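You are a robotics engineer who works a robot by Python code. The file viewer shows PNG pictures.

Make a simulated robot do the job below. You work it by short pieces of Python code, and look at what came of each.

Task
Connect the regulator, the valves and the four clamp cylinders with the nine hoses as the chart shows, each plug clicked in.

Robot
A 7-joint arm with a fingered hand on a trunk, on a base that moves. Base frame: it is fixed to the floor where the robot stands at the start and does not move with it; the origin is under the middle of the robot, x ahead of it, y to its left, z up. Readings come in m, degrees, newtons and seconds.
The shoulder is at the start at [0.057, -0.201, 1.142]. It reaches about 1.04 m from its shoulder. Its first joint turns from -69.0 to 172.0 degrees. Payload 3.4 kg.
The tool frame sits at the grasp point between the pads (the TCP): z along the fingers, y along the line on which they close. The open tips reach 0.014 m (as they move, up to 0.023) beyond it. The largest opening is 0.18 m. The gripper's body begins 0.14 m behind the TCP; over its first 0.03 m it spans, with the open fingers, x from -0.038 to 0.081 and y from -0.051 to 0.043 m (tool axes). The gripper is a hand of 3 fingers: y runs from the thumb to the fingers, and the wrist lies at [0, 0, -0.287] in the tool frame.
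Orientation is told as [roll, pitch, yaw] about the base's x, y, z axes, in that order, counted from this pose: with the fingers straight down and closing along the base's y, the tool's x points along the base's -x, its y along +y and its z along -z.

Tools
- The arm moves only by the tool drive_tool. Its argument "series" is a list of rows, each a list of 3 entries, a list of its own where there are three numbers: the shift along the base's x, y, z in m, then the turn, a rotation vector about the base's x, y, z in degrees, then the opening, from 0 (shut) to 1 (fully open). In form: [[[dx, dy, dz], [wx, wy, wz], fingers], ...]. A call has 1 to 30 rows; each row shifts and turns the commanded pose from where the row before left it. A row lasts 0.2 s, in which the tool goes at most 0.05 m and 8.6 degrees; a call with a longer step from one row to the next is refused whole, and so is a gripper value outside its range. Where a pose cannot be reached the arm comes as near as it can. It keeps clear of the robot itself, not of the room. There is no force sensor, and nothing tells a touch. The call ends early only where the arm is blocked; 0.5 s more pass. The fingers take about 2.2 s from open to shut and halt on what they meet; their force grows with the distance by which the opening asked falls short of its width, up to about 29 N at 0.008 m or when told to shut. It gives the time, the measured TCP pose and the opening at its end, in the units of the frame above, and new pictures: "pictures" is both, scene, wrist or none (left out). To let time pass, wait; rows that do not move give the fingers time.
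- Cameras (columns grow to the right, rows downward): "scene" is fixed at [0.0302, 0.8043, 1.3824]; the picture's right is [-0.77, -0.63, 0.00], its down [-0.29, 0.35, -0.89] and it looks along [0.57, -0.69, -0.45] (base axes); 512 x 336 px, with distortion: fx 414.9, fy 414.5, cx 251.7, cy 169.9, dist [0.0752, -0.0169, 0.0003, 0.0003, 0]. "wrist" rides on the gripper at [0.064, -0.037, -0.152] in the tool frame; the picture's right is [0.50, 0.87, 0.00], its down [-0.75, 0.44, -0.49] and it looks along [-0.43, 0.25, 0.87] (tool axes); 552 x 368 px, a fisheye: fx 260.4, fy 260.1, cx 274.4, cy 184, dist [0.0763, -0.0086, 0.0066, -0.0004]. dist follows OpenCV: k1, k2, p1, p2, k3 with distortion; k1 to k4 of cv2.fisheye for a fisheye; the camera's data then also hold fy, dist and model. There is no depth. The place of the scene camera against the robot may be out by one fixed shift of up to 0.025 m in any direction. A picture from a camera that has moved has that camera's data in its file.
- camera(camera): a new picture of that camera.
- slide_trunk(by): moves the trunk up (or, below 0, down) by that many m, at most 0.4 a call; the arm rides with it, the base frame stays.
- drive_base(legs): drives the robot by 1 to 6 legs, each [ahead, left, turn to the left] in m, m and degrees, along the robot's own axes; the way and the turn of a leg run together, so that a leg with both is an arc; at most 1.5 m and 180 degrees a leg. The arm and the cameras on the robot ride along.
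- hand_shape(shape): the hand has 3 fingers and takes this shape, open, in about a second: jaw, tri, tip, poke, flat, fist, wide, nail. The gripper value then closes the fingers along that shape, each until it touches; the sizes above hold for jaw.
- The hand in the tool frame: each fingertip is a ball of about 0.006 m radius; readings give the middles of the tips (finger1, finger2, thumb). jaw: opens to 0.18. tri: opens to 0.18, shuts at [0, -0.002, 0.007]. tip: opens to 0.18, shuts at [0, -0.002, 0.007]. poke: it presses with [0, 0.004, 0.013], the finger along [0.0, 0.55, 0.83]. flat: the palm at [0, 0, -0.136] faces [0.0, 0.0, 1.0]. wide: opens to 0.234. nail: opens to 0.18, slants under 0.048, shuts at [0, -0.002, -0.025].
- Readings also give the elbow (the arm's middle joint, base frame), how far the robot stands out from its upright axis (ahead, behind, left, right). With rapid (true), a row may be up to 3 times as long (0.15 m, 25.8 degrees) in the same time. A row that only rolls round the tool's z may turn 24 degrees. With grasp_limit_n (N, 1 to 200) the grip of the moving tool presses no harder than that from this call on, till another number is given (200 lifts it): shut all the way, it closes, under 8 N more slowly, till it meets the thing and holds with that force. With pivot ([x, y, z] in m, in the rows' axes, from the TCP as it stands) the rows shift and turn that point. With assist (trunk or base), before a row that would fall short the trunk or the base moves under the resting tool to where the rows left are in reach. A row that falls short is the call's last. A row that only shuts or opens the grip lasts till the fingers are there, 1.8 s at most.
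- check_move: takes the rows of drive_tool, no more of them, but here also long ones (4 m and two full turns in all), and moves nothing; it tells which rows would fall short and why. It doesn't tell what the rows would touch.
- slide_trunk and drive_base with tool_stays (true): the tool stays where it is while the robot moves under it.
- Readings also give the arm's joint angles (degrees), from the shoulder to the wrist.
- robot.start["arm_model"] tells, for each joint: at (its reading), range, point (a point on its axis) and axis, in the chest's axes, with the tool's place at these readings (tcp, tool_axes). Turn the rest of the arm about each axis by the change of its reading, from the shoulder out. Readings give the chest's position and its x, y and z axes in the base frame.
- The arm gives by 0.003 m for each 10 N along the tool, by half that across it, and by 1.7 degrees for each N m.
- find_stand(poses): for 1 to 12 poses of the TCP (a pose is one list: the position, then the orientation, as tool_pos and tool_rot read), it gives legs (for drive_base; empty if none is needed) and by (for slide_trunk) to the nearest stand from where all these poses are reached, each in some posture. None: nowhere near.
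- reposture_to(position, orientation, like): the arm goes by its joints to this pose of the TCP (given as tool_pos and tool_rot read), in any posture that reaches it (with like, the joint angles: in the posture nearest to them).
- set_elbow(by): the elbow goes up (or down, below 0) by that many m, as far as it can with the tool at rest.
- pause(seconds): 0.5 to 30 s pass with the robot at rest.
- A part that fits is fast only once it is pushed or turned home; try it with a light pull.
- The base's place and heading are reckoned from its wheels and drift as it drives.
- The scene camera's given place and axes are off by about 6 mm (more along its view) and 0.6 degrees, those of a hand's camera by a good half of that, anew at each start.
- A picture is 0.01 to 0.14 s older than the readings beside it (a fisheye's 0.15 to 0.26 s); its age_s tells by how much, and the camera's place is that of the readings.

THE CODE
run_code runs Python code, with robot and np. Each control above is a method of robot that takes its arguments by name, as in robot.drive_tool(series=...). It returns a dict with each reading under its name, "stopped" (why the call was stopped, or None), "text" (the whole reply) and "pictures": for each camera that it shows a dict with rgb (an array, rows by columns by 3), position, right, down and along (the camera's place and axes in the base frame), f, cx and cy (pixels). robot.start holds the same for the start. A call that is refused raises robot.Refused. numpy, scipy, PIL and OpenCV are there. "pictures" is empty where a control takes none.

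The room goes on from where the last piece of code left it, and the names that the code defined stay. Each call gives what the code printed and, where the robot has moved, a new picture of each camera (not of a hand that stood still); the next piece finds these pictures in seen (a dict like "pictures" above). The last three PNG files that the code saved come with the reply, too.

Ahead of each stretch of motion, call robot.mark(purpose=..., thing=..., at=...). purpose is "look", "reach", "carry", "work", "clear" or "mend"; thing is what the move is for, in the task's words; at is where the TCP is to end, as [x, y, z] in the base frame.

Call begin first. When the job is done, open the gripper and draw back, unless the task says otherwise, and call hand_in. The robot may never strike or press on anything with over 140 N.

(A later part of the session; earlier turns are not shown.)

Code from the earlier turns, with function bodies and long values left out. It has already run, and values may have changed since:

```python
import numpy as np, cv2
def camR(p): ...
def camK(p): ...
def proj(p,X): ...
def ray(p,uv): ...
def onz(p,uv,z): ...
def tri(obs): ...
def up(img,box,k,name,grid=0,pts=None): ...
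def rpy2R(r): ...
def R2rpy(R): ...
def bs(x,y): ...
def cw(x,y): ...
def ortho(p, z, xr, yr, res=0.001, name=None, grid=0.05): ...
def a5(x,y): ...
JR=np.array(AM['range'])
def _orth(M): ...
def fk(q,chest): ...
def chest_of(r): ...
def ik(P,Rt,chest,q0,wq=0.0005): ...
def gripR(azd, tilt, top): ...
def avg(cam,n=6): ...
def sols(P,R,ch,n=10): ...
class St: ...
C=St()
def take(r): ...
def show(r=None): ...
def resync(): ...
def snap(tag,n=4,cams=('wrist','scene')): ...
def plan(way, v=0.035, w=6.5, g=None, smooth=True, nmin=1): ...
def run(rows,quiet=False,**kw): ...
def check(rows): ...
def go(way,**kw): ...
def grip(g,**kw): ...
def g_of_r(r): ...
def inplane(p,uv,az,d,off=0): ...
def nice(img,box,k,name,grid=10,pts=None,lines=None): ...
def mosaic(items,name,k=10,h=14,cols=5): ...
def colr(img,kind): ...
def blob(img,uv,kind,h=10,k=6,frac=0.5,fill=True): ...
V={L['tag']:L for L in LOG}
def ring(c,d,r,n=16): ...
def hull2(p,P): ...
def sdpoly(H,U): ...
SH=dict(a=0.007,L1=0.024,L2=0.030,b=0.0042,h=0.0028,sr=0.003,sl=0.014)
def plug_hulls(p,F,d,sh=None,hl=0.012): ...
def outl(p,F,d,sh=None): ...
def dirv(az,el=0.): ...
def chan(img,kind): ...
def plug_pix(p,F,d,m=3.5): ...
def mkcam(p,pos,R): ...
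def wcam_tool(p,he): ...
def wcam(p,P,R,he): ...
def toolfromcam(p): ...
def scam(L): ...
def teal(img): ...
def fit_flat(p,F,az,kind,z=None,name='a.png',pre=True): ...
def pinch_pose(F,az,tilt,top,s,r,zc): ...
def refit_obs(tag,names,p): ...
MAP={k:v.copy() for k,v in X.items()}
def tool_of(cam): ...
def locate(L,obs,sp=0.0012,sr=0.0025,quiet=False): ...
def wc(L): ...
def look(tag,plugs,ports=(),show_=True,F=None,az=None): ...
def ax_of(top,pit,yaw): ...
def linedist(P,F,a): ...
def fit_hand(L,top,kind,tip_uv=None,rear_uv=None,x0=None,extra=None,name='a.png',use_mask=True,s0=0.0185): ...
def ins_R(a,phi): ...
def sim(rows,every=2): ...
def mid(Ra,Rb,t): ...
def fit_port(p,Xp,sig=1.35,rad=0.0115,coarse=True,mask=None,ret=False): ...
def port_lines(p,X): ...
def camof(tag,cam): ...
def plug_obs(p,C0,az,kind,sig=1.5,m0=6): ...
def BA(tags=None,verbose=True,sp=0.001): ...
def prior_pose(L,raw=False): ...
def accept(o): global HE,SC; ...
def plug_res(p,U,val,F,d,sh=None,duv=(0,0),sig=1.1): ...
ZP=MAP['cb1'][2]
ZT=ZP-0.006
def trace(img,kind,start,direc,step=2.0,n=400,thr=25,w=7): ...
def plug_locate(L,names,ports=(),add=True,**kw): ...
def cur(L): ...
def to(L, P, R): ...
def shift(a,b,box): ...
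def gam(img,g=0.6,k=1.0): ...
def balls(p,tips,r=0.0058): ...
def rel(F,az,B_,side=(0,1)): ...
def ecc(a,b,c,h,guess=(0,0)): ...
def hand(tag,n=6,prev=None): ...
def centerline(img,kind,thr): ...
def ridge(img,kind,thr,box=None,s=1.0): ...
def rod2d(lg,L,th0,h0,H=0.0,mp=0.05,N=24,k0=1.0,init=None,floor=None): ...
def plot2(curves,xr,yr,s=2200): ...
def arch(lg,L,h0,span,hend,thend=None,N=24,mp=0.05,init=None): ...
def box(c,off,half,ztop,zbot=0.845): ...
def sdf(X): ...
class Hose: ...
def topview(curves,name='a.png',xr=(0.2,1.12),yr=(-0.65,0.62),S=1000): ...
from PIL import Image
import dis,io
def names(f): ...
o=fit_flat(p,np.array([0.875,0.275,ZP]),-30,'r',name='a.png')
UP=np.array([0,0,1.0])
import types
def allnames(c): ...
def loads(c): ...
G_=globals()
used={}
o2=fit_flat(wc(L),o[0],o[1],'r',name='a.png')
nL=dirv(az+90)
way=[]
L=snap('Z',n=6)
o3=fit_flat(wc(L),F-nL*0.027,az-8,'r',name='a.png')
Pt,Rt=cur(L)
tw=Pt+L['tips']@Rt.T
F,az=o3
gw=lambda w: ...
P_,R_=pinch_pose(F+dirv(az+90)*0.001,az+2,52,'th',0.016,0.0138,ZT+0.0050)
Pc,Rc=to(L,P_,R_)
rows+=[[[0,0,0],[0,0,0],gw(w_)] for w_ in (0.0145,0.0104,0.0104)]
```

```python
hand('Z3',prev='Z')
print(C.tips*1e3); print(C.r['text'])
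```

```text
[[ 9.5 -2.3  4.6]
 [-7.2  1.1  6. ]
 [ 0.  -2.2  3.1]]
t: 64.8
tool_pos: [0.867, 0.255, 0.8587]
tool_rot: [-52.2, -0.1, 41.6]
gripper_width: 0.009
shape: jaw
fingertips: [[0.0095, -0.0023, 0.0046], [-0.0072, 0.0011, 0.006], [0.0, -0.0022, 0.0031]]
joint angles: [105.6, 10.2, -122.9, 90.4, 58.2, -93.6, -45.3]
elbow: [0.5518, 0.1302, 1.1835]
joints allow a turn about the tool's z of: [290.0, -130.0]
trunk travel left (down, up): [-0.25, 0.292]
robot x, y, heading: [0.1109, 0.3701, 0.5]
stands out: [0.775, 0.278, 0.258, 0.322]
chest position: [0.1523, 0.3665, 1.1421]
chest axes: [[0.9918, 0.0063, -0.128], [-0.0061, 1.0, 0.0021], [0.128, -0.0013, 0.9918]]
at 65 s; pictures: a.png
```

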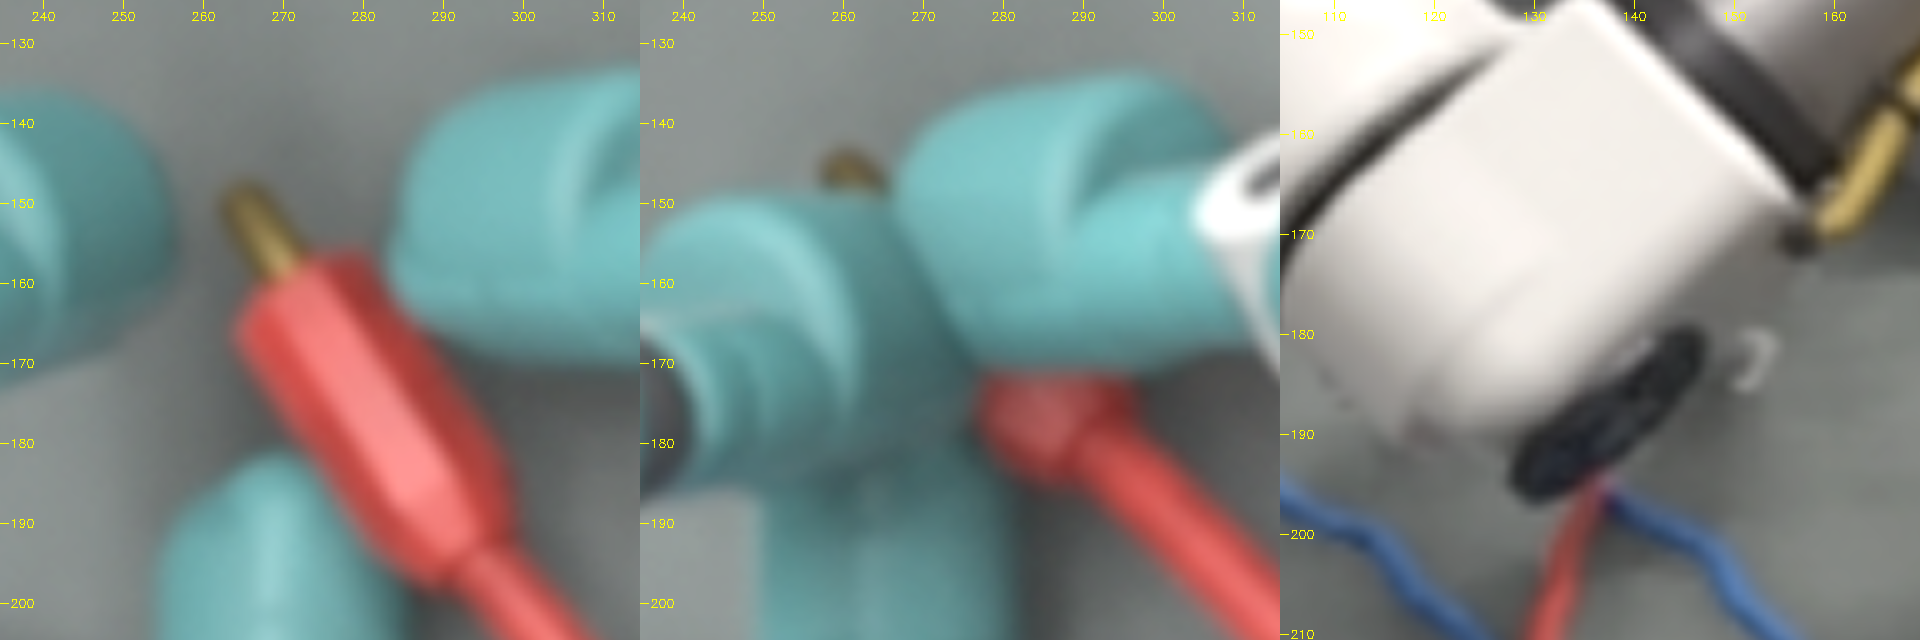

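```python
robot.mark(purpose='mend',thing='red hose plug',at=C.cp.round(3).tolist())
run([[[0,0,0.0008],[0,0,0],gw(0.021)],[[0,0,0],[0,0,0],gw(0.021)],[[0,0,0],[0,0,0],gw(0.021)]],grasp_limit_n=3)
L=snap('Z4',n=6); V['Z4']=L
o3=fit_flat(wc(L),o3[0],o3[1],'r',name='a.png')
def tiprel(L,F,az):
    Pt,Rt=cur(L); tw=Pt+L['tips']@Rt.T
    for n_,t_ in zip(('f1','f2','th'),tw):
        d_=t_-F; print(n_,'s %.1f lat %.1f z %.1f'%(-d_@dirv(az)*1e3,d_@dirv(az+90)*1e3,(t_[2]-ZT)*1e3),end=' | ')
    print()
tiprel(L,*o3); print(C.tips*1e3)
```

```text
t 65.9 stopped None pos [0.8677, 0.2538, 0.8597] rot [-52.1, 0.1, 41.6] w 0.0212 | err mm [-1.2  0.2 -0.6] deg [-0.14 -0.18 -0.09]
   q [105.6, 10.2, -122.9, 90.4, 58.2, -93.5, -45.4] elbow [0.5509, 0.1257, 1.179] tip r [18.  15.9 17. ] z [7.2 7.6 6.7]
plug F [0.8793 0.2404 0.8511] az -48.1 rms 0.131
f1 s 17.4 lat -13.6 z 3.0 | f2 s 15.5 lat 16.3 z 4.5 | th s 1.6 lat 2.5 z 23.9 | 
[[ 15.5   9.1   7.2]
 [-14.4   6.8   7.6]
 [ -0.7 -17.    6.7]]
at 66 s; pictures: scene, wrist, a.png
```

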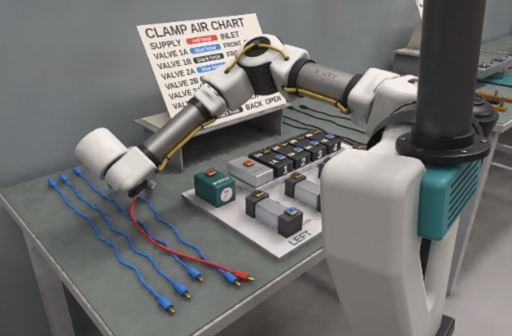

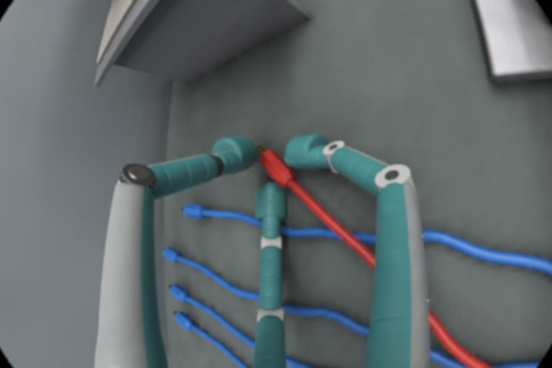

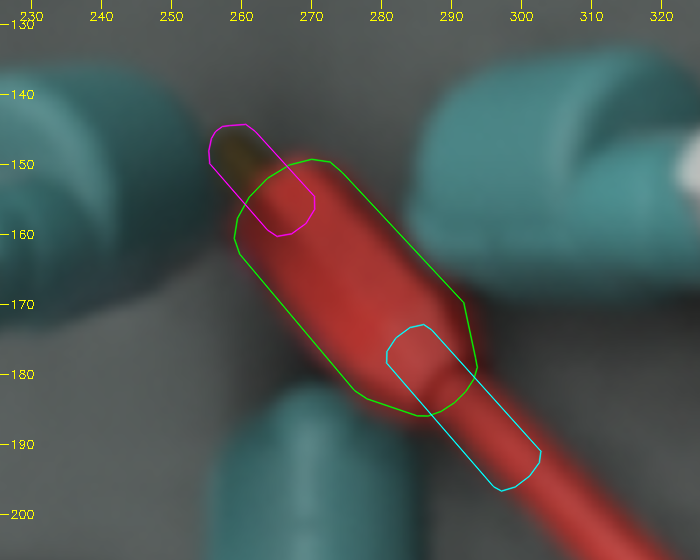

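```python
robot.mark(purpose='reach',thing='red hose plug',at=C.cp.round(3).tolist())
run([[[0,0,0],[0,0,0],gw(0.0175)],[[0,0,0],[0,0,0],gw(0.014)],[[0,0,0],[0,0,0],gw(0.0104)]],grasp_limit_n=3)
hand('Z5',prev='Z4'); print(C.tips*1e3)
```

```text
t 71.7 stopped None pos [0.8678, 0.2537, 0.8598] rot [-52.1, 0.0, 41.6] w 0.0158 | err mm [-1.1  0.1 -0.5] deg [-0.07 -0.25 -0.09]
   q [105.6, 10.2, -122.9, 90.4, 58.2, -93.5, -45.4] elbow [0.5509, 0.1257, 1.179] tip r [13.2 12.2  9.6] z [7.3 6.9 6.9]
[[ 12.3   4.7   7.3]
 [-11.1   5.1   6.9]
 [  0.1  -9.6   6.9]]
at 72 s; pictures: scene, wrist, a.png
```

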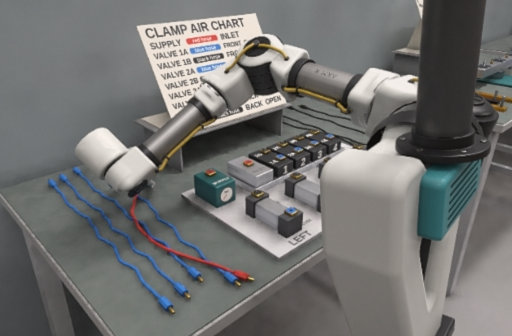

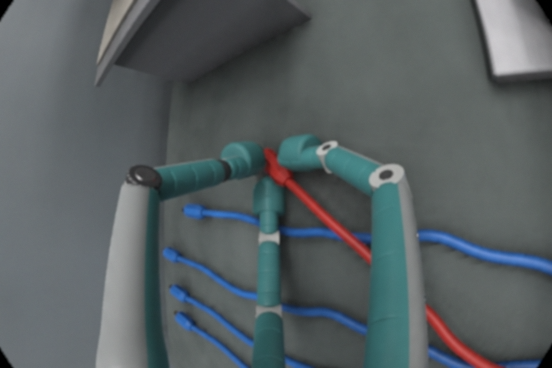

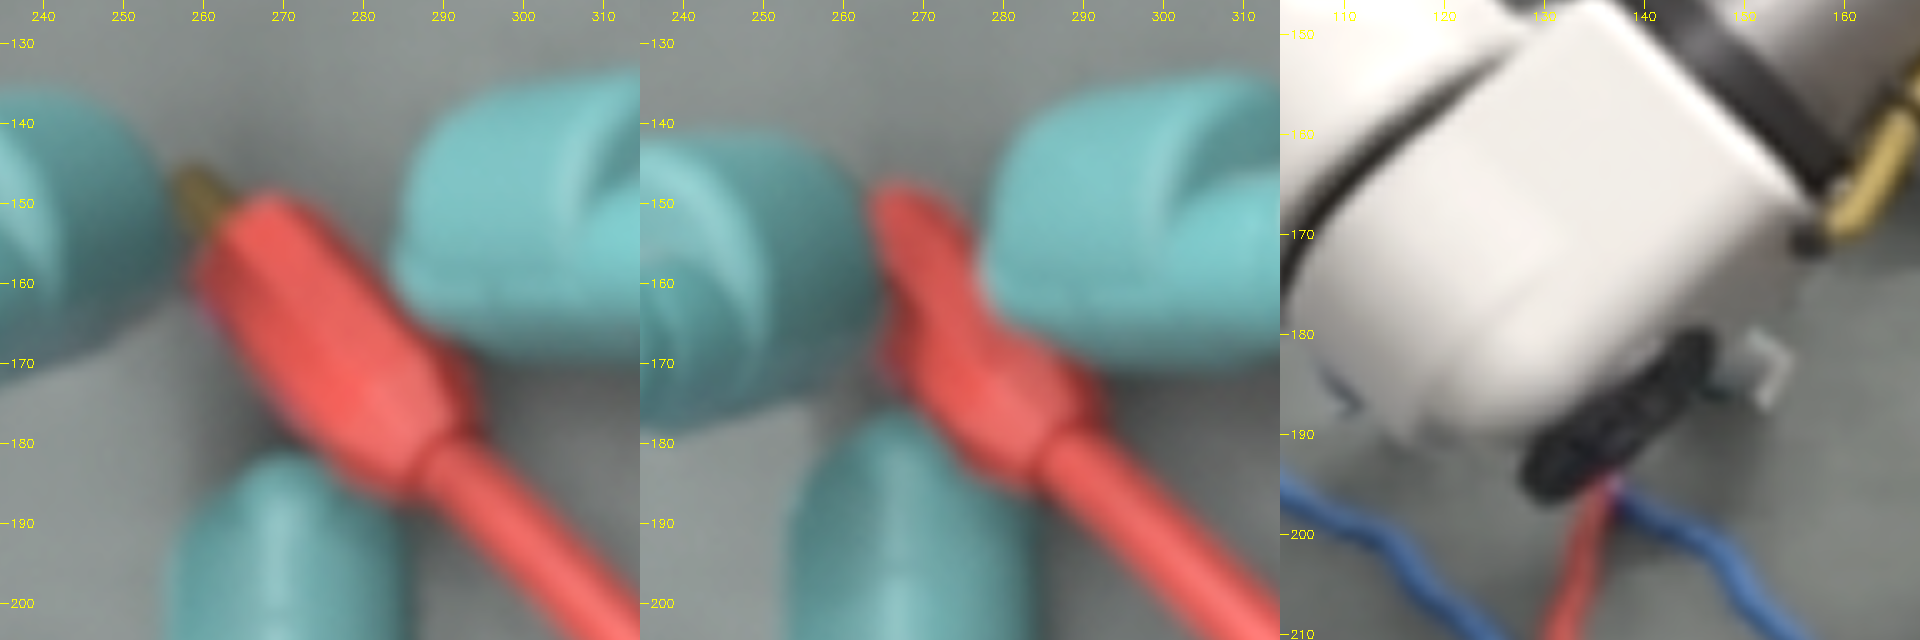

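```python
def hose_pts(p,kind,z,A,B,half=0.012,n=12):
    # centre line of a hose between A and B (xy), found across the line
    img=p['rgb'].astype(np.float32)
    ch_=img[...,2]-img[...,0] if kind=='b' else (img[...,0]-img[...,2] if kind=='r' else -img.mean(2))
    A=np.array(A);B=np.array(B);d=(B-A)/np.linalg.norm(B-A);nn=np.array([-d[1],d[0]]);out=[]
    for t in np.linspace(0,1,n):
        ss=np.linspace(-half,half,121); X=A+(B-A)*t+ss[:,None]*nn
        uv=proj(p,np.c_[X,np.full(len(X),z)]).astype(np.float32)
        v=cv2.remap(ch_,uv[None,:,0],uv[None,:,1],cv2.INTER_CUBIC)[0]
        w=np.clip(v-(v.max()*0.6+np.median(v)*0.4),0,None)
        out.append(np.r_[(X*w[:,None]).sum(0)/w.sum(),v.max()-np.median(v)])
    return np.array(out)
L=V['Z4']
hp=hose_pts(wc(L),'b',ZT+0.0027,(0.85,0.294),(0.93,0.279)); print(hp.round(4))
```

```text
[[  0.8501   0.2946 112.3114]
 [  0.8577   0.2947 106.0051]
 [  0.8651   0.2943  99.7603]
 [  0.8724   0.2929  34.4201]
 [  0.8794   0.29     1.946 ]
 [  0.8872   0.2916   1.768 ]
 [  0.894    0.2879  49.5628]
 [  0.9011   0.2855  94.3395]
 [  0.9083   0.2835 119.0099]
 [  0.9154   0.2817 119.515 ]
 [  0.9227   0.2801 124.5049]
 [  0.93     0.2792 129.4121]]
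at 72 s; pictures: none, as the robot has not moved
```

```python
Q=np.array([0.886,0.2903,0])
azt=-34
def side_pose(Q,az,tilt,r,z):   # pose with the middle of the side tips at Q (xy), height z over the table
    return pinch_pose(np.array([Q[0],Q[1],ZP]),az,tilt,'th',0.0,r,ZT+z)
Pt,Rt=cur(L); mid0=Pt+Rt@np.array([0,0.0055,0.007]); print(mid0)
z0=mid0[2]-ZT
P1,R1=side_pose(mid0,-47,52,0.011,z0+0.010)
P2,R2=side_pose(Q,azt,52,0.011,z0+0.012)
P3,R3=side_pose(Q,azt,52,0.011,z0+0.0068)
off=C.cp-side_pose(mid0,-48.3,52,0.011,z0)[0]; print(off)
rows=plan([(P1+off,R1),(P2+off,R2),(P3+off,R3)],v=0.016)
print(len(rows))
robot.mark(purpose='carry',thing='red hose plug',at=P3.round(3).tolist())
run(rows)
hand('Z6',prev='Z5'); print(C.tips*1e3)
ortho(wc(V['Z6']),ZP+0.003,(0.80,0.96),(0.21,0.37),res=0.0002,name='b.png',grid=0.02)
```

```text
[0.87053696 0.25298389 0.85108081]
[-0.00020149 -0.00095653  0.00053311]
5
t 73.2 stopped None pos [0.8829, 0.2918, 0.8665] rot [-52.2, -0.1, 55.9] w 0.0158 | err mm [-1.1  1.3 -0.6] deg [-0.03 -0.22 -0.1 ]
   q [107.5, 11.7, -124.8, 95.3, 51.3, -85.4, -51.1] elbow [0.546, 0.1183, 1.1925] tip r [13.2 12.2  9.6] z [7.3 6.9 6.9]
[[ 12.3   4.7   7.3]
 [-11.1   5.1   6.9]
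 [  0.1  -9.6   6.9]]
at 73 s; pictures: scene, wrist, a.png, b.png
```

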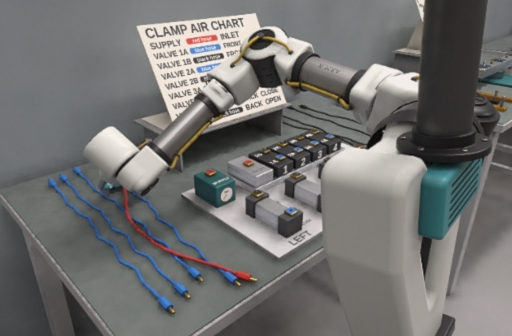

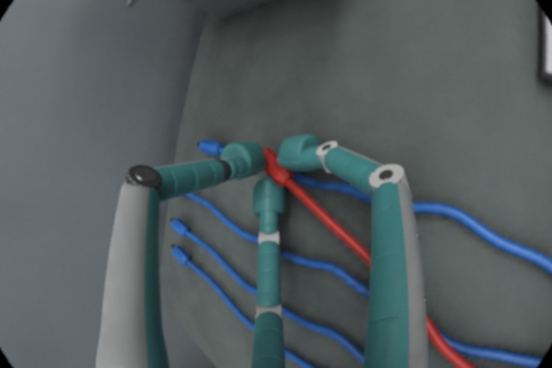

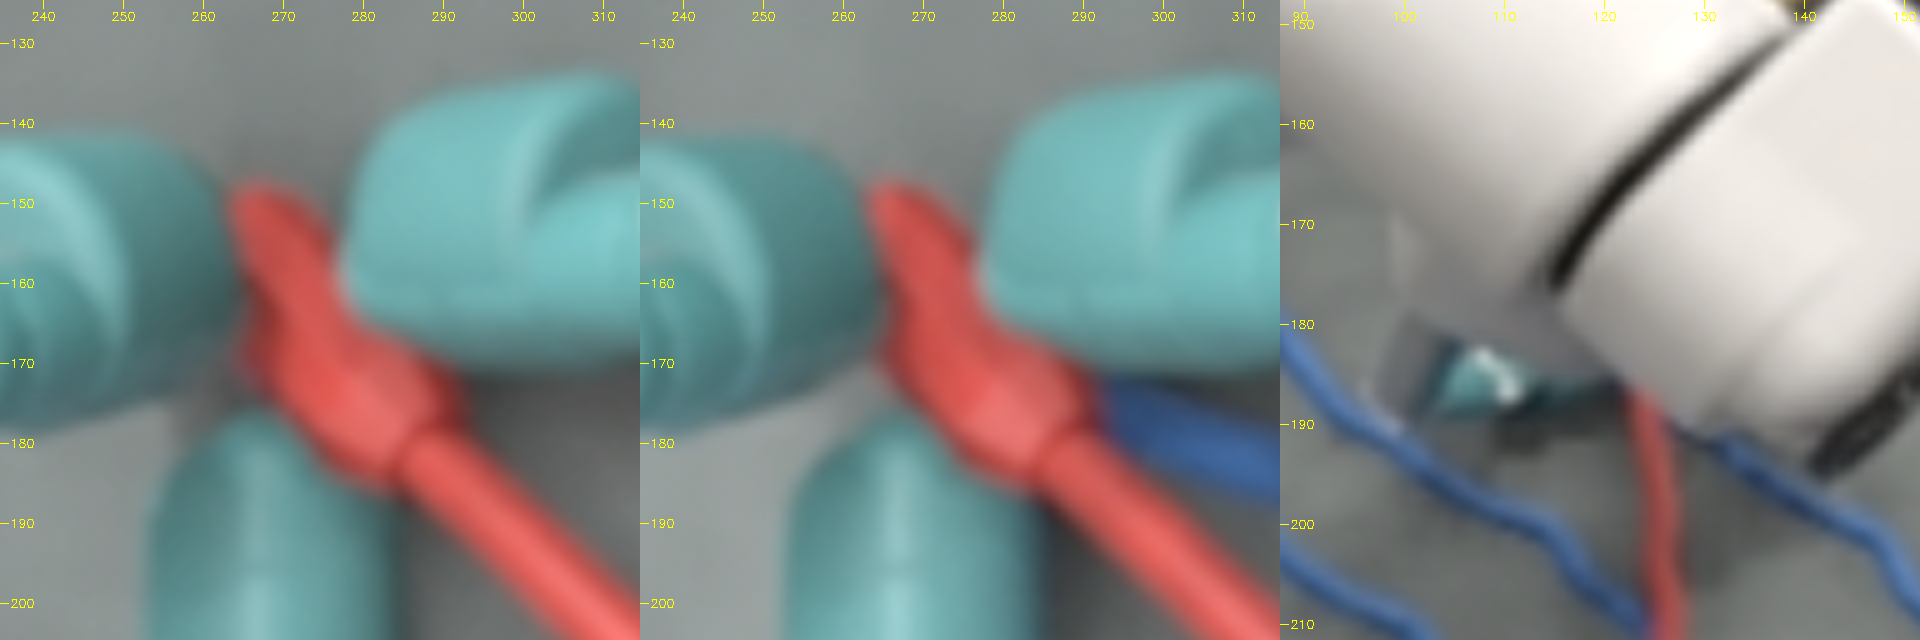

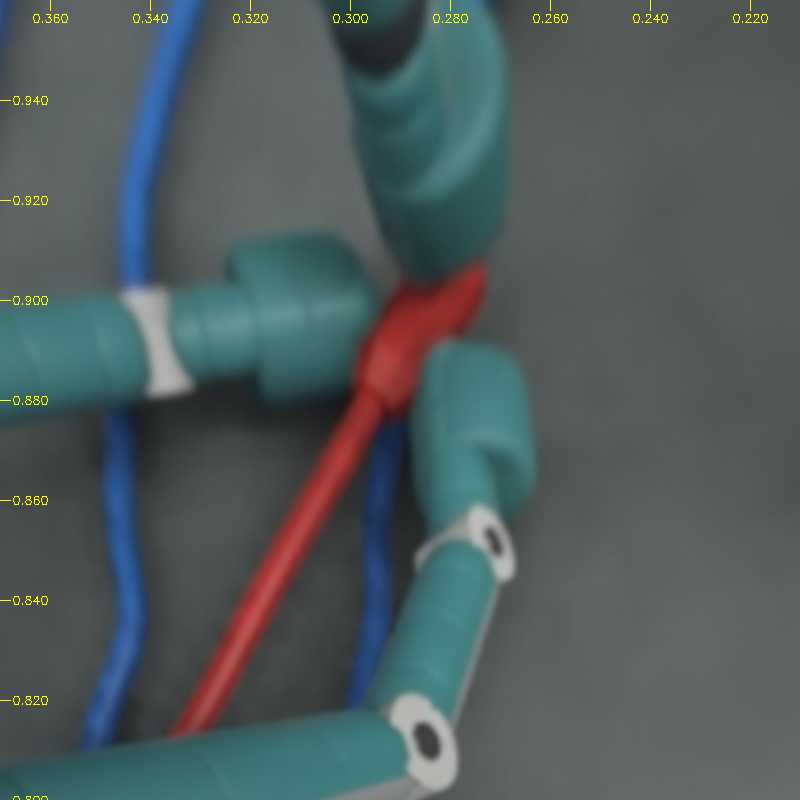

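```python
EPS=np.array([0,0,2e-5])
def hold(g,n=1):  # rows that hardly move, so that each lasts 0.2 s
    return [[(EPS*(1 if i%2==0 else -1)).tolist(),[0,0,0],g] for i in range(n)]
Q2=Q-dirv(azt)*0.0025
P4,R4=side_pose(Q2,azt,47,0.0155,z0-0.0002)
rows=hold(gw(0.019),1)+plan([(P4+off,R4,gw(0.019))],v=0.004,w=3,nmin=3,g=None)
for r_ in rows: r_[2]=gw(0.019)
rows+=hold(gw(0.019),1)
robot.mark(purpose='reach',thing='red hose plug',at=P4.round(3).tolist())
run(rows)
hand('Z7',prev='Z6'); print(C.tips*1e3)
```

```text
t 74.6 stopped None pos [0.8828, 0.2942, 0.8617] rot [-47.2, -0.3, 55.8] w 0.0192 | err mm [-1.1  3.6 -0.2] deg [ 0.14 -0.33 -0.2 ]
   q [107.5, 13.1, -122.5, 94.3, 55.0, -82.8, -54.5] elbow [0.5472, 0.1075, 1.1939] tip r [15.6 16.2 15. ] z [7.  8.7 6.1]
[[ 13.7   7.5   7. ]
 [-14.1   7.9   8.7]
 [  0.1 -15.    6.1]]
at 75 s; pictures: scene, wrist, a.png
```

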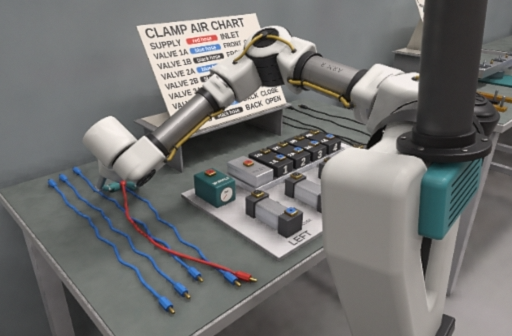

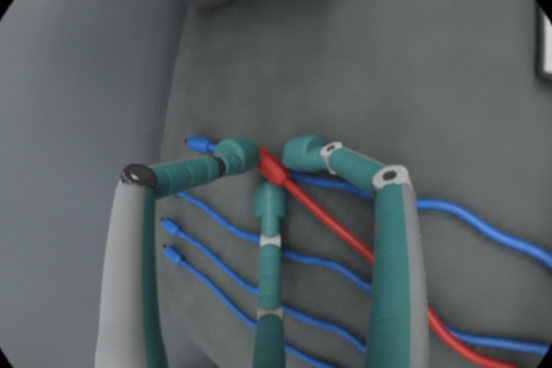

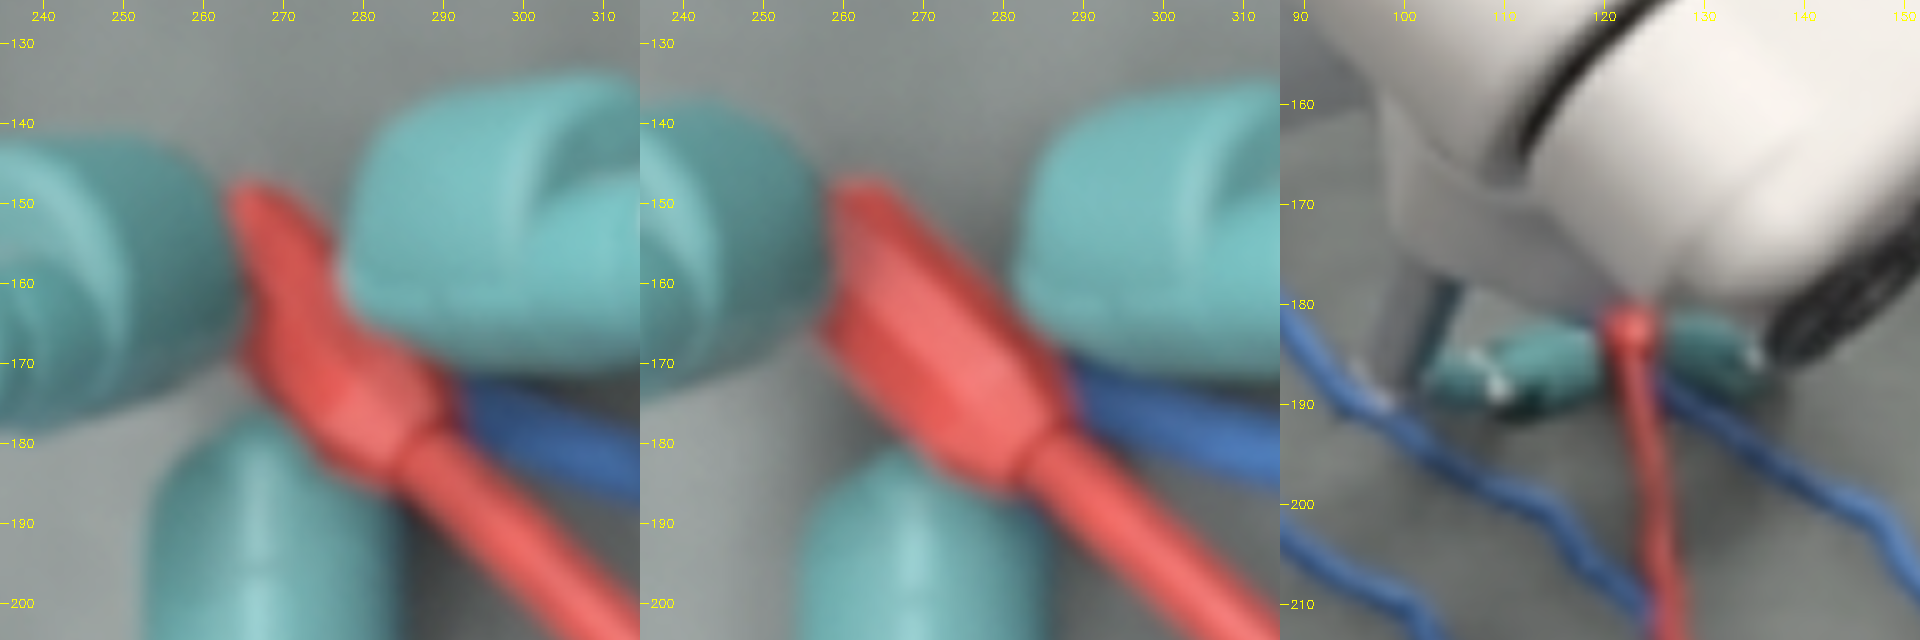

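```python
L=V['Z7']
o4=fit_flat(wc(L),np.array([0.9,0.281,ZT+0.0115]),-32,'r',z=ZT+0.0115,name='a.png')
tiprel(L,*o4)
```

```text
plug F [0.8992 0.2828 0.8566] az -33.3 rms 0.163
f1 s 19.0 lat -12.8 z 6.3 | f2 s 17.6 lat 14.9 z 5.0 | th s 4.1 lat 0.4 z 23.5 |
at 75 s; pictures: a.png
```

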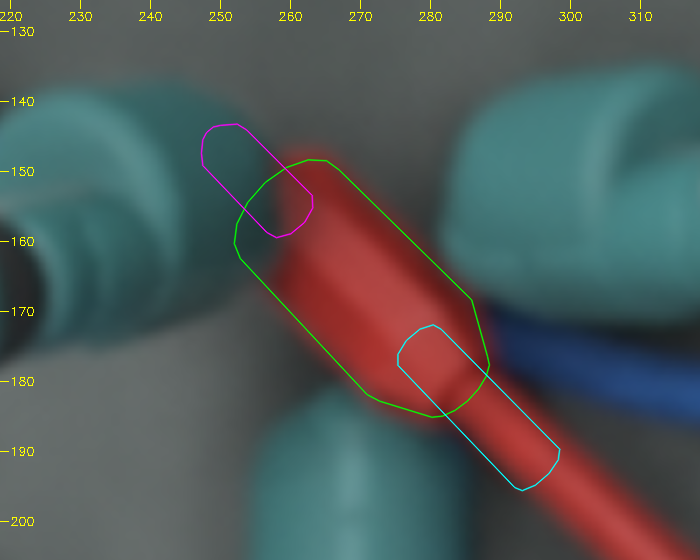

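```python
rows=hold(gw(0.0145),2)+hold(gw(0.008),4)
run(rows,grasp_limit_n=6); print(C.tips*1e3)
hand('Z8',prev='Z7'); print(C.tips*1e3)
```

```text
t 76.6 stopped None pos [0.8826, 0.2942, 0.862] rot [-47.1, -0.3, 55.9] w 0.0138 | err mm [-1.3  3.6  0.1] deg [ 0.19 -0.25 -0.1 ]
   q [107.5, 13.1, -122.4, 94.3, 55.0, -82.8, -54.5] elbow [0.5472, 0.1075, 1.1939] tip r [12.3 12.   9.5] z [6.8 5.8 5.4]
[[ 10.9   5.6   6.8]
 [-11.    4.8   5.8]
 [  0.3  -9.5   5.4]]
[[ 10.9   5.6   6.8]
 [-11.    4.8   5.8]
 [  0.3  -9.5   5.4]]
at 77 s; pictures: scene, wrist, a.png
```

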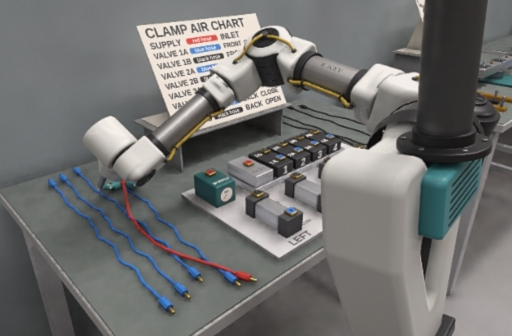

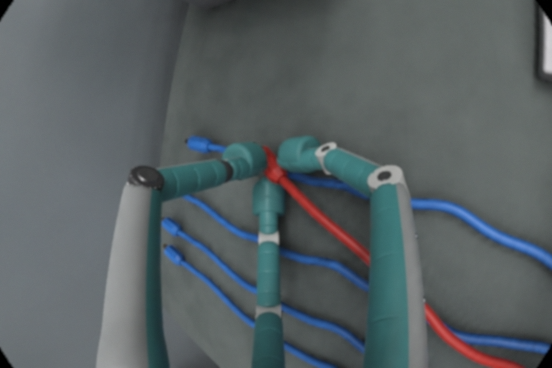

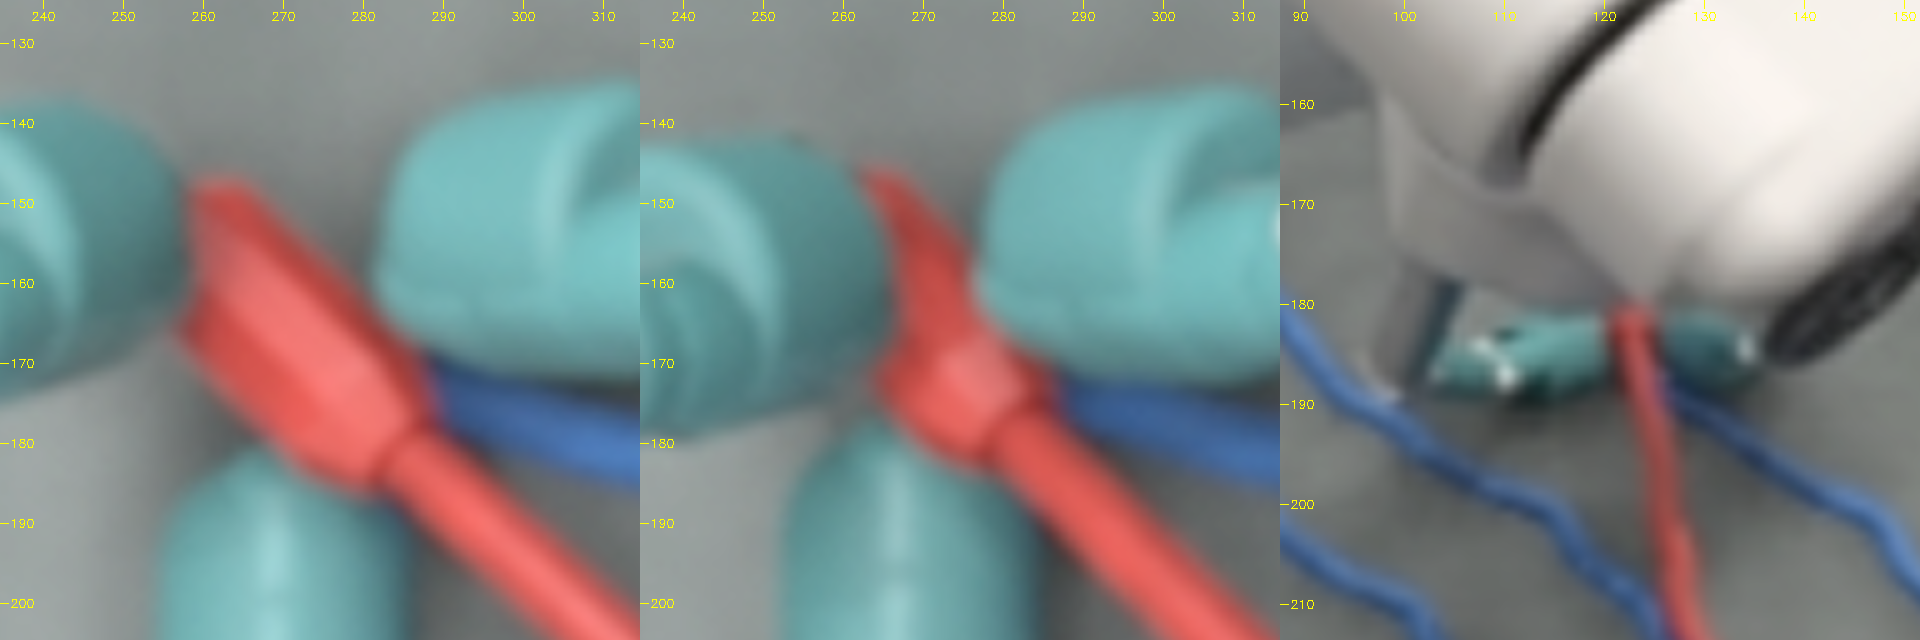

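```python
way=[(C.cp+np.array([-0.004,0.0,0.025]),gripR(-34,46,'th')),(np.array([0.83,0.275,0.945]),gripR(-36,32,'th'))]
rows=plan(way,v=0.025,w=5)
robot.mark(purpose='carry',thing='red hose plug',at=[0.64,0.078,0.95])
run(rows,grasp_limit_n=9)
hand('Z9',prev='Z8'); print(C.tips*1e3)
```

```text
t 78.4 stopped None pos [0.8295, 0.2772, 0.9425] rot [-32.0, -0.2, 53.8] w 0.0139 | err mm [-0.5  2.2 -2.5] deg [ 0.16 -0.12 -0.2 ]
   q [115.9, 21.7, -111.3, 101.2, 75.1, -86.4, -64.0] elbow [0.5223, 0.0548, 1.2497] tip r [12.  11.3  7.7] z [6.1 5.4 4.3]
[[10.5  5.9  6.1]
 [-9.7  5.8  5.4]
 [-0.6 -7.7  4.3]]
at 78 s; pictures: scene, wrist, a.png
```

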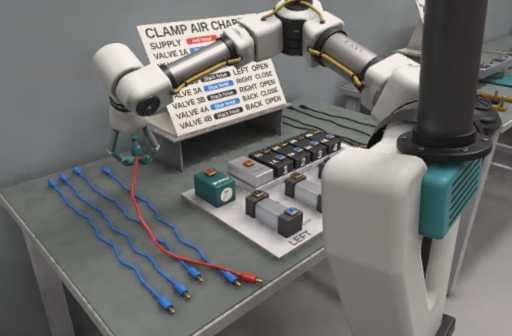

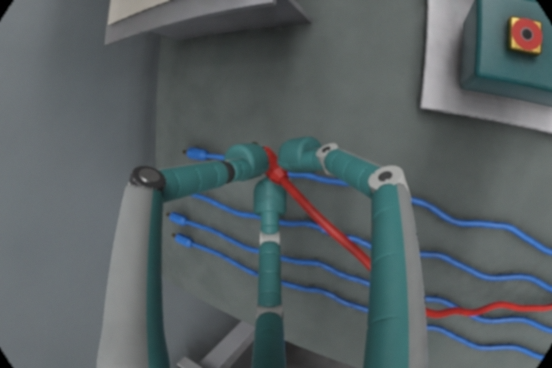

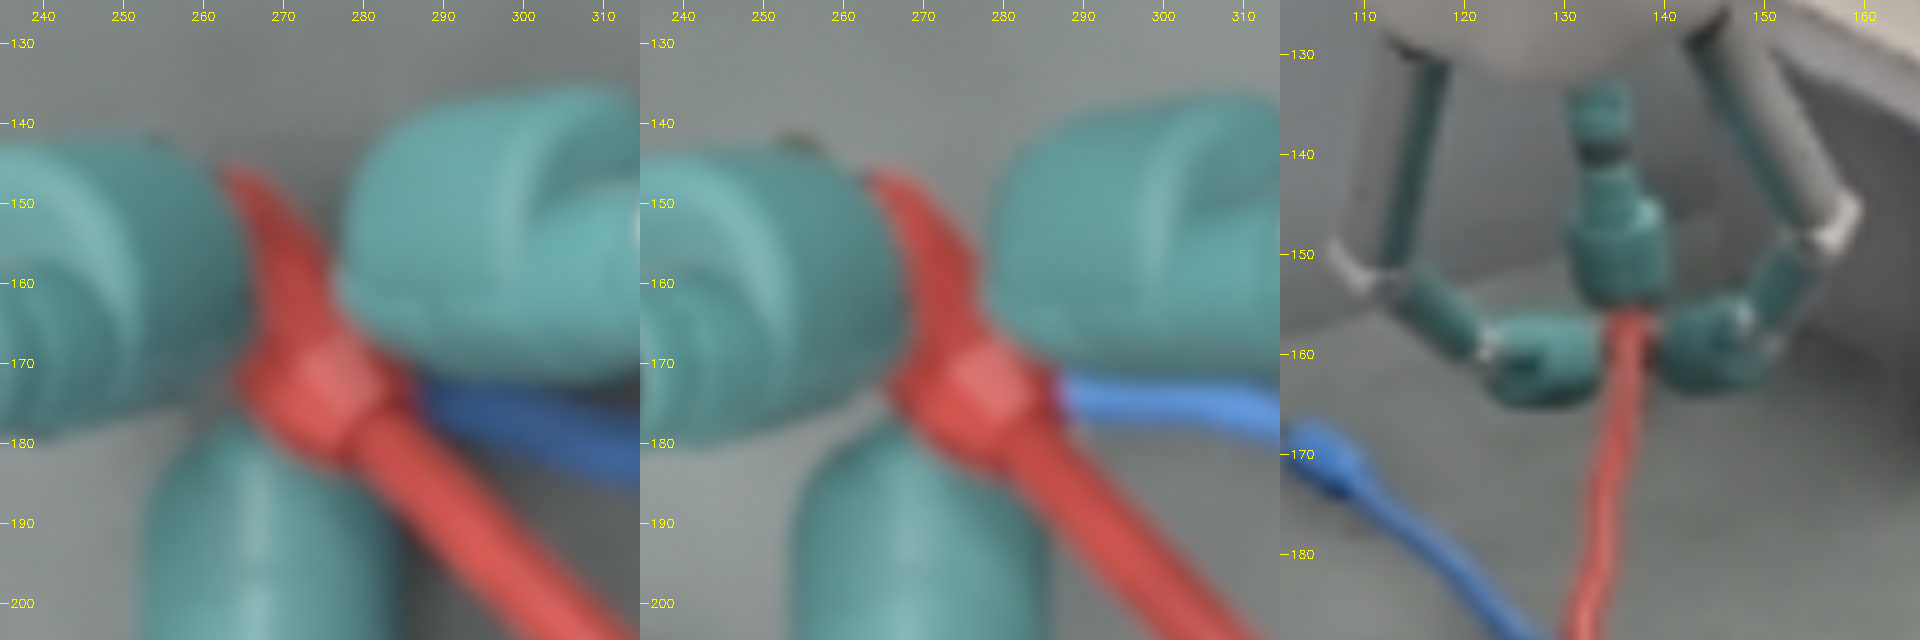

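```python
L=V['Z9']
try:
    h9=fit_hand(L,'th','r',tip_uv=(255,143.5)); print(h9)
except Exception as e:
    import traceback; traceback.print_exc()
dis.dis(plug_hulls.__code__) if False else None
```

```text
F [ 1.6 -8.1 22.2] pitch,yaw [38.2  4. ] tip [  2.6 -16.7  33.2] s 21.6 dist [10.4  9.8 10.9] sd [0.5 0.3 1.2 1.9 1.4]
(array([ 0.00163604, -0.00805851,  0.02223146]), array([ 0.07061814, -0.61694074,  0.78383493]), array([ 0.00163604, -0.00805851,  0.02223146,  0.03820557,  0.00404949]))
at 78 s; pictures: a.png
```

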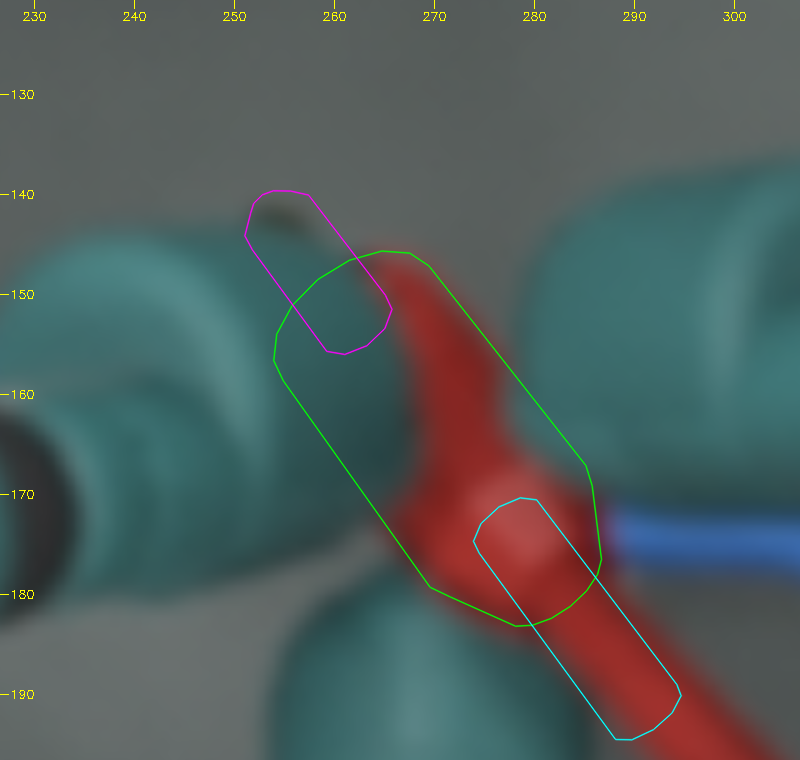

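```python
print(JR)
Fh,ah=h9[0],h9[1]
def hover_pose(port,Fh,ah,phi,h):   # stem tip h over the port's top
    R_=ins_R(ah,phi); tip=Fh+ah*SH['sl']
    return np.array(port)+UP*h-R_@tip,R_
for phi in (135,120,105):
    P_,R_=hover_pose(MAP['INL'],Fh,ah,phi,0.025)
    way=[(np.array([0.73,0.21,1.01]),mid(C.cR,R_,0.55)),(P_+np.array([0.005,0.015,0.03]),mid(C.cR,R_,0.95)),(P_,R_)]
    rows=plan(way,v=0.03,w=6)
    print(phi,len(rows),P_.round(3)); sim(rows,every=4); check(rows)
```

```text
[[ -66.  170.]
 [ -23.  147.]
 [-147.  147.]
 [   2.  144.]
 [-164.  164.]
 [-115.  115.]
 [-172.  172.]]
135 14 [0.646 0.073 0.973]
0 [0.821 0.269 0.951] [ 116.   24. -110.  102.   78.  -86.  -67.] 0.0 0.0 elb [0.52 0.04 1.25] wr [0.71 0.35 1.2 ]
4 [0.763 0.232 0.988] [ 118.   35. -100.   99.  101.  -89.  -80.] 0.0 0.0 elb [ 0.48 -0.03  1.26] wr [0.73 0.24 1.27]
8 [0.703 0.168 1.008] [116.  46. -94.  92. 120. -97. -93.] 0.0 0.0 elb [ 0.45 -0.09  1.24] wr [0.76 0.11 1.28]
12 [0.65  0.082 0.987] [ 110.   54.  -93.   81.  133. -108. -106.] 0.0 0.0 elb [ 0.42 -0.13  1.2 ] wr [ 0.77 -0.04  1.22]
13 [0.646 0.073 0.973] [ 109.   55.  -93.   80.  133. -108. -108.] 0.0 0.0 elb [ 0.41 -0.13  1.19] wr [ 0.77 -0.05  1.2 ]
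120 14 [0.645 0.072 0.973]
0 [0.821 0.269 0.951] [ 116.   24. -110.  102.   78.  -86.  -66.] 0.0 0.0 elb [0.52 0.04 1.25] wr [0.71 0.35 1.2 ]
4 [0.764 0.232 0.988] [ 118.   36. -100.  101.  100.  -88.  -74.] 0.0 0.0 elb [ 0.48 -0.04  1.26] wr [0.73 0.24 1.27]
8 [0.703 0.168 1.008] [117.  50. -94.  96. 119. -93. -83.] 0.0 0.0 elb [ 0.43 -0.11  1.23] wr [0.74 0.09 1.28]
12 [0.648 0.081 0.987] [ 111.   61.  -93.   87.  134. -100.  -93.] 0.0 0.0 elb [ 0.38 -0.15  1.19] wr [ 0.73 -0.07  1.22]
13 [0.645 0.072 0.973] [ 110.   62.  -93.   87.  134. -100.  -95.] 0.0 0.0 elb [ 0.38 -0.16  1.19] wr [ 0.73 -0.08  1.2 ]
105 15 [0.643 0.071 0.973]
0 [0.822 0.27  0.95 ] [ 116.   24. -110.  102.   77.  -86.  -65.] 0.0 0.0 elb [0.52 0.04 1.25] wr [0.71 0.35 1.2 ]
4 [0.769 0.236 0.984] [ 118.   36. -101.  103.   96.  -86.  -68.] 0.0 0.0 elb [ 0.48 -0.03  1.25] wr [0.72 0.25 1.27]
8 [0.713 0.185 1.009] [118.  50. -94. 102. 114. -87. -71.] 0.0 0.0 elb [ 0.43 -0.11  1.24] wr [0.72 0.11 1.29]
12 [0.654 0.095 1.   ] [114.  66. -92.  97. 130. -91. -78.] 0.0 0.0 elb [ 0.35 -0.17  1.19] wr [ 0.69 -0.06  1.24]
14 [0.643 0.071 0.973] [111.  70. -93.  95. 133. -90. -82.] 0.0 0.0 elb [ 0.33 -0.18  1.18] wr [ 0.69 -0.1   1.2 ]
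at 78 s; pictures: scene, wrist
```

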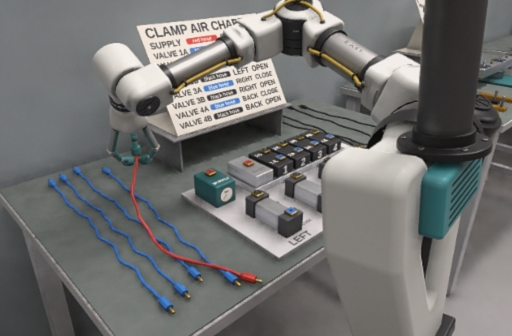

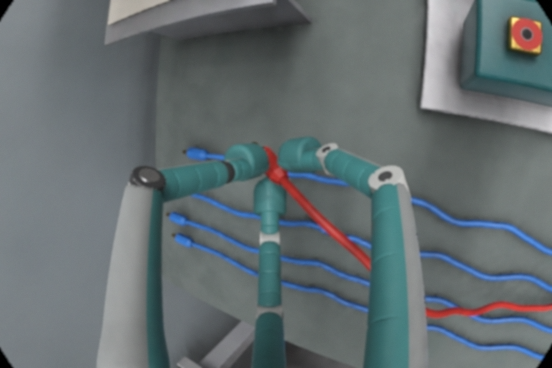

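```python
phi=125
P_,R_=hover_pose(MAP['INL'],Fh,ah,phi,0.025)
way=[(np.array([0.73,0.21,1.01]),mid(C.cR,R_,0.55)),(P_+np.array([0.005,0.015,0.03]),mid(C.cR,R_,0.95)),(P_,R_)]
rows=plan(way,v=0.03,w=6)
print(check(rows))
run(rows+hold(C.g,1))
hand('a1',prev='Z9'); print(C.tips*1e3)
```

```text
every row is in reach
fingertips at the last pose, as now bent (base frame): [[0.63, 0.074, 0.971], [0.646, 0.087, 0.972], [0.646, 0.073, 0.964]]
t 81.9 stopped None pos [0.6457, 0.0719, 0.9709] rot [38.0, -4.0, 40.2] w 0.0135 | err mm [ 0.3 -0.6 -2.4] deg [-0.19 -0.09  0.06]
   q [110.7, 60.0, -93.7, 85.8, 134.4, -102.1, -98.1] elbow [0.3848, -0.148, 1.188] tip r [12.  11.5  9.6] z [6.1 6.7 5.9]
[[ 10.5   5.9   6.1]
 [-10.1   5.6   6.7]
 [ -0.4  -9.6   5.9]]
at 84 s; pictures: scene, wrist, a.png
```

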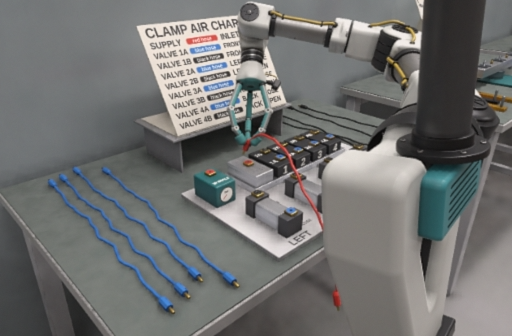

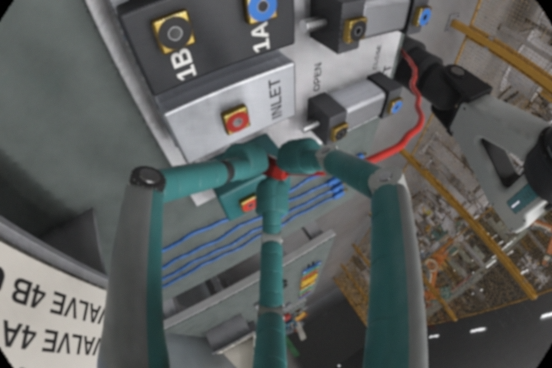

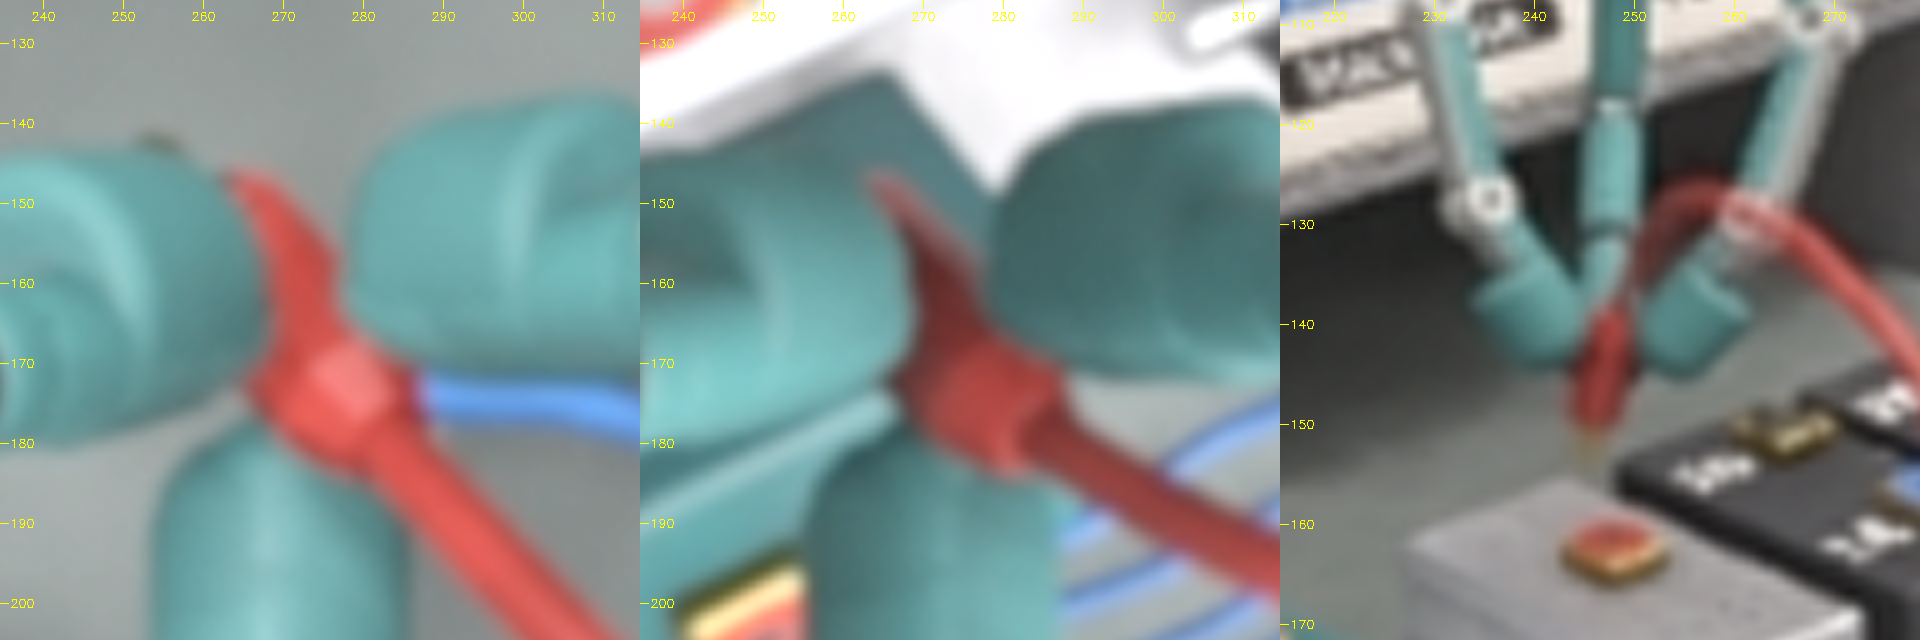

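```python
L=snap('a2',n=10); V['a2']=L
plug_locate(L,[],ports=('INL','1B','LO','LC','BO','BC'),add=False)
pw=wc(L); ps=scam(L)
H_=plug_hulls(pw,np.array([0.64,0.078,0.95]),-UP); print(type(H_),len(H_),[h.shape for h in H_])
print(fit_port(ps,MAP['INL']),proj(ps,MAP['INL']))
Pt,Rt=cur(L)
Fw=Pt+Rt@Fh; aw=Rt@ah
a_=nice(gam(ps['rgb'],0.8,1.1),(232,130,264,172),20,None,0,lines=outl(ps,Fw,aw))
b_=nice(gam(pw['rgb'],0.8,1.1),(215,95,320,200),8,None,10,lines=outl(pw,Fw,aw))
Image.fromarray(np.hstack([a_,b_])).save('a.png')
Image.fromarray(ps['rgb']).resize((1536,1008),Image.LANCZOS).save('b.png')
Image.fromarray(pw['rgb']).resize((1380,920),Image.LANCZOS).save('c.png')
```

```text
located [0.6448 0.076  0.9724] vs reading [-0.9  4.1  1.5] [ 0.02  0.09 -0.01] res {'INL': [1.0, -0.9], '1B': [-1.0, 0.3], 'LO': [0.6, -0.4], 'LC': [-0.3, 0.1], 'BO': [0.5, 0.3], 'BC': [-0.3, 0.6]}
<class 'tuple'> 3 [(20, 2), (12, 2), (14, 2)]
[247.58163146 161.53619207] [[247.58171645 161.53551129]]
at 88 s; pictures: a.png, b.png, c.png
```

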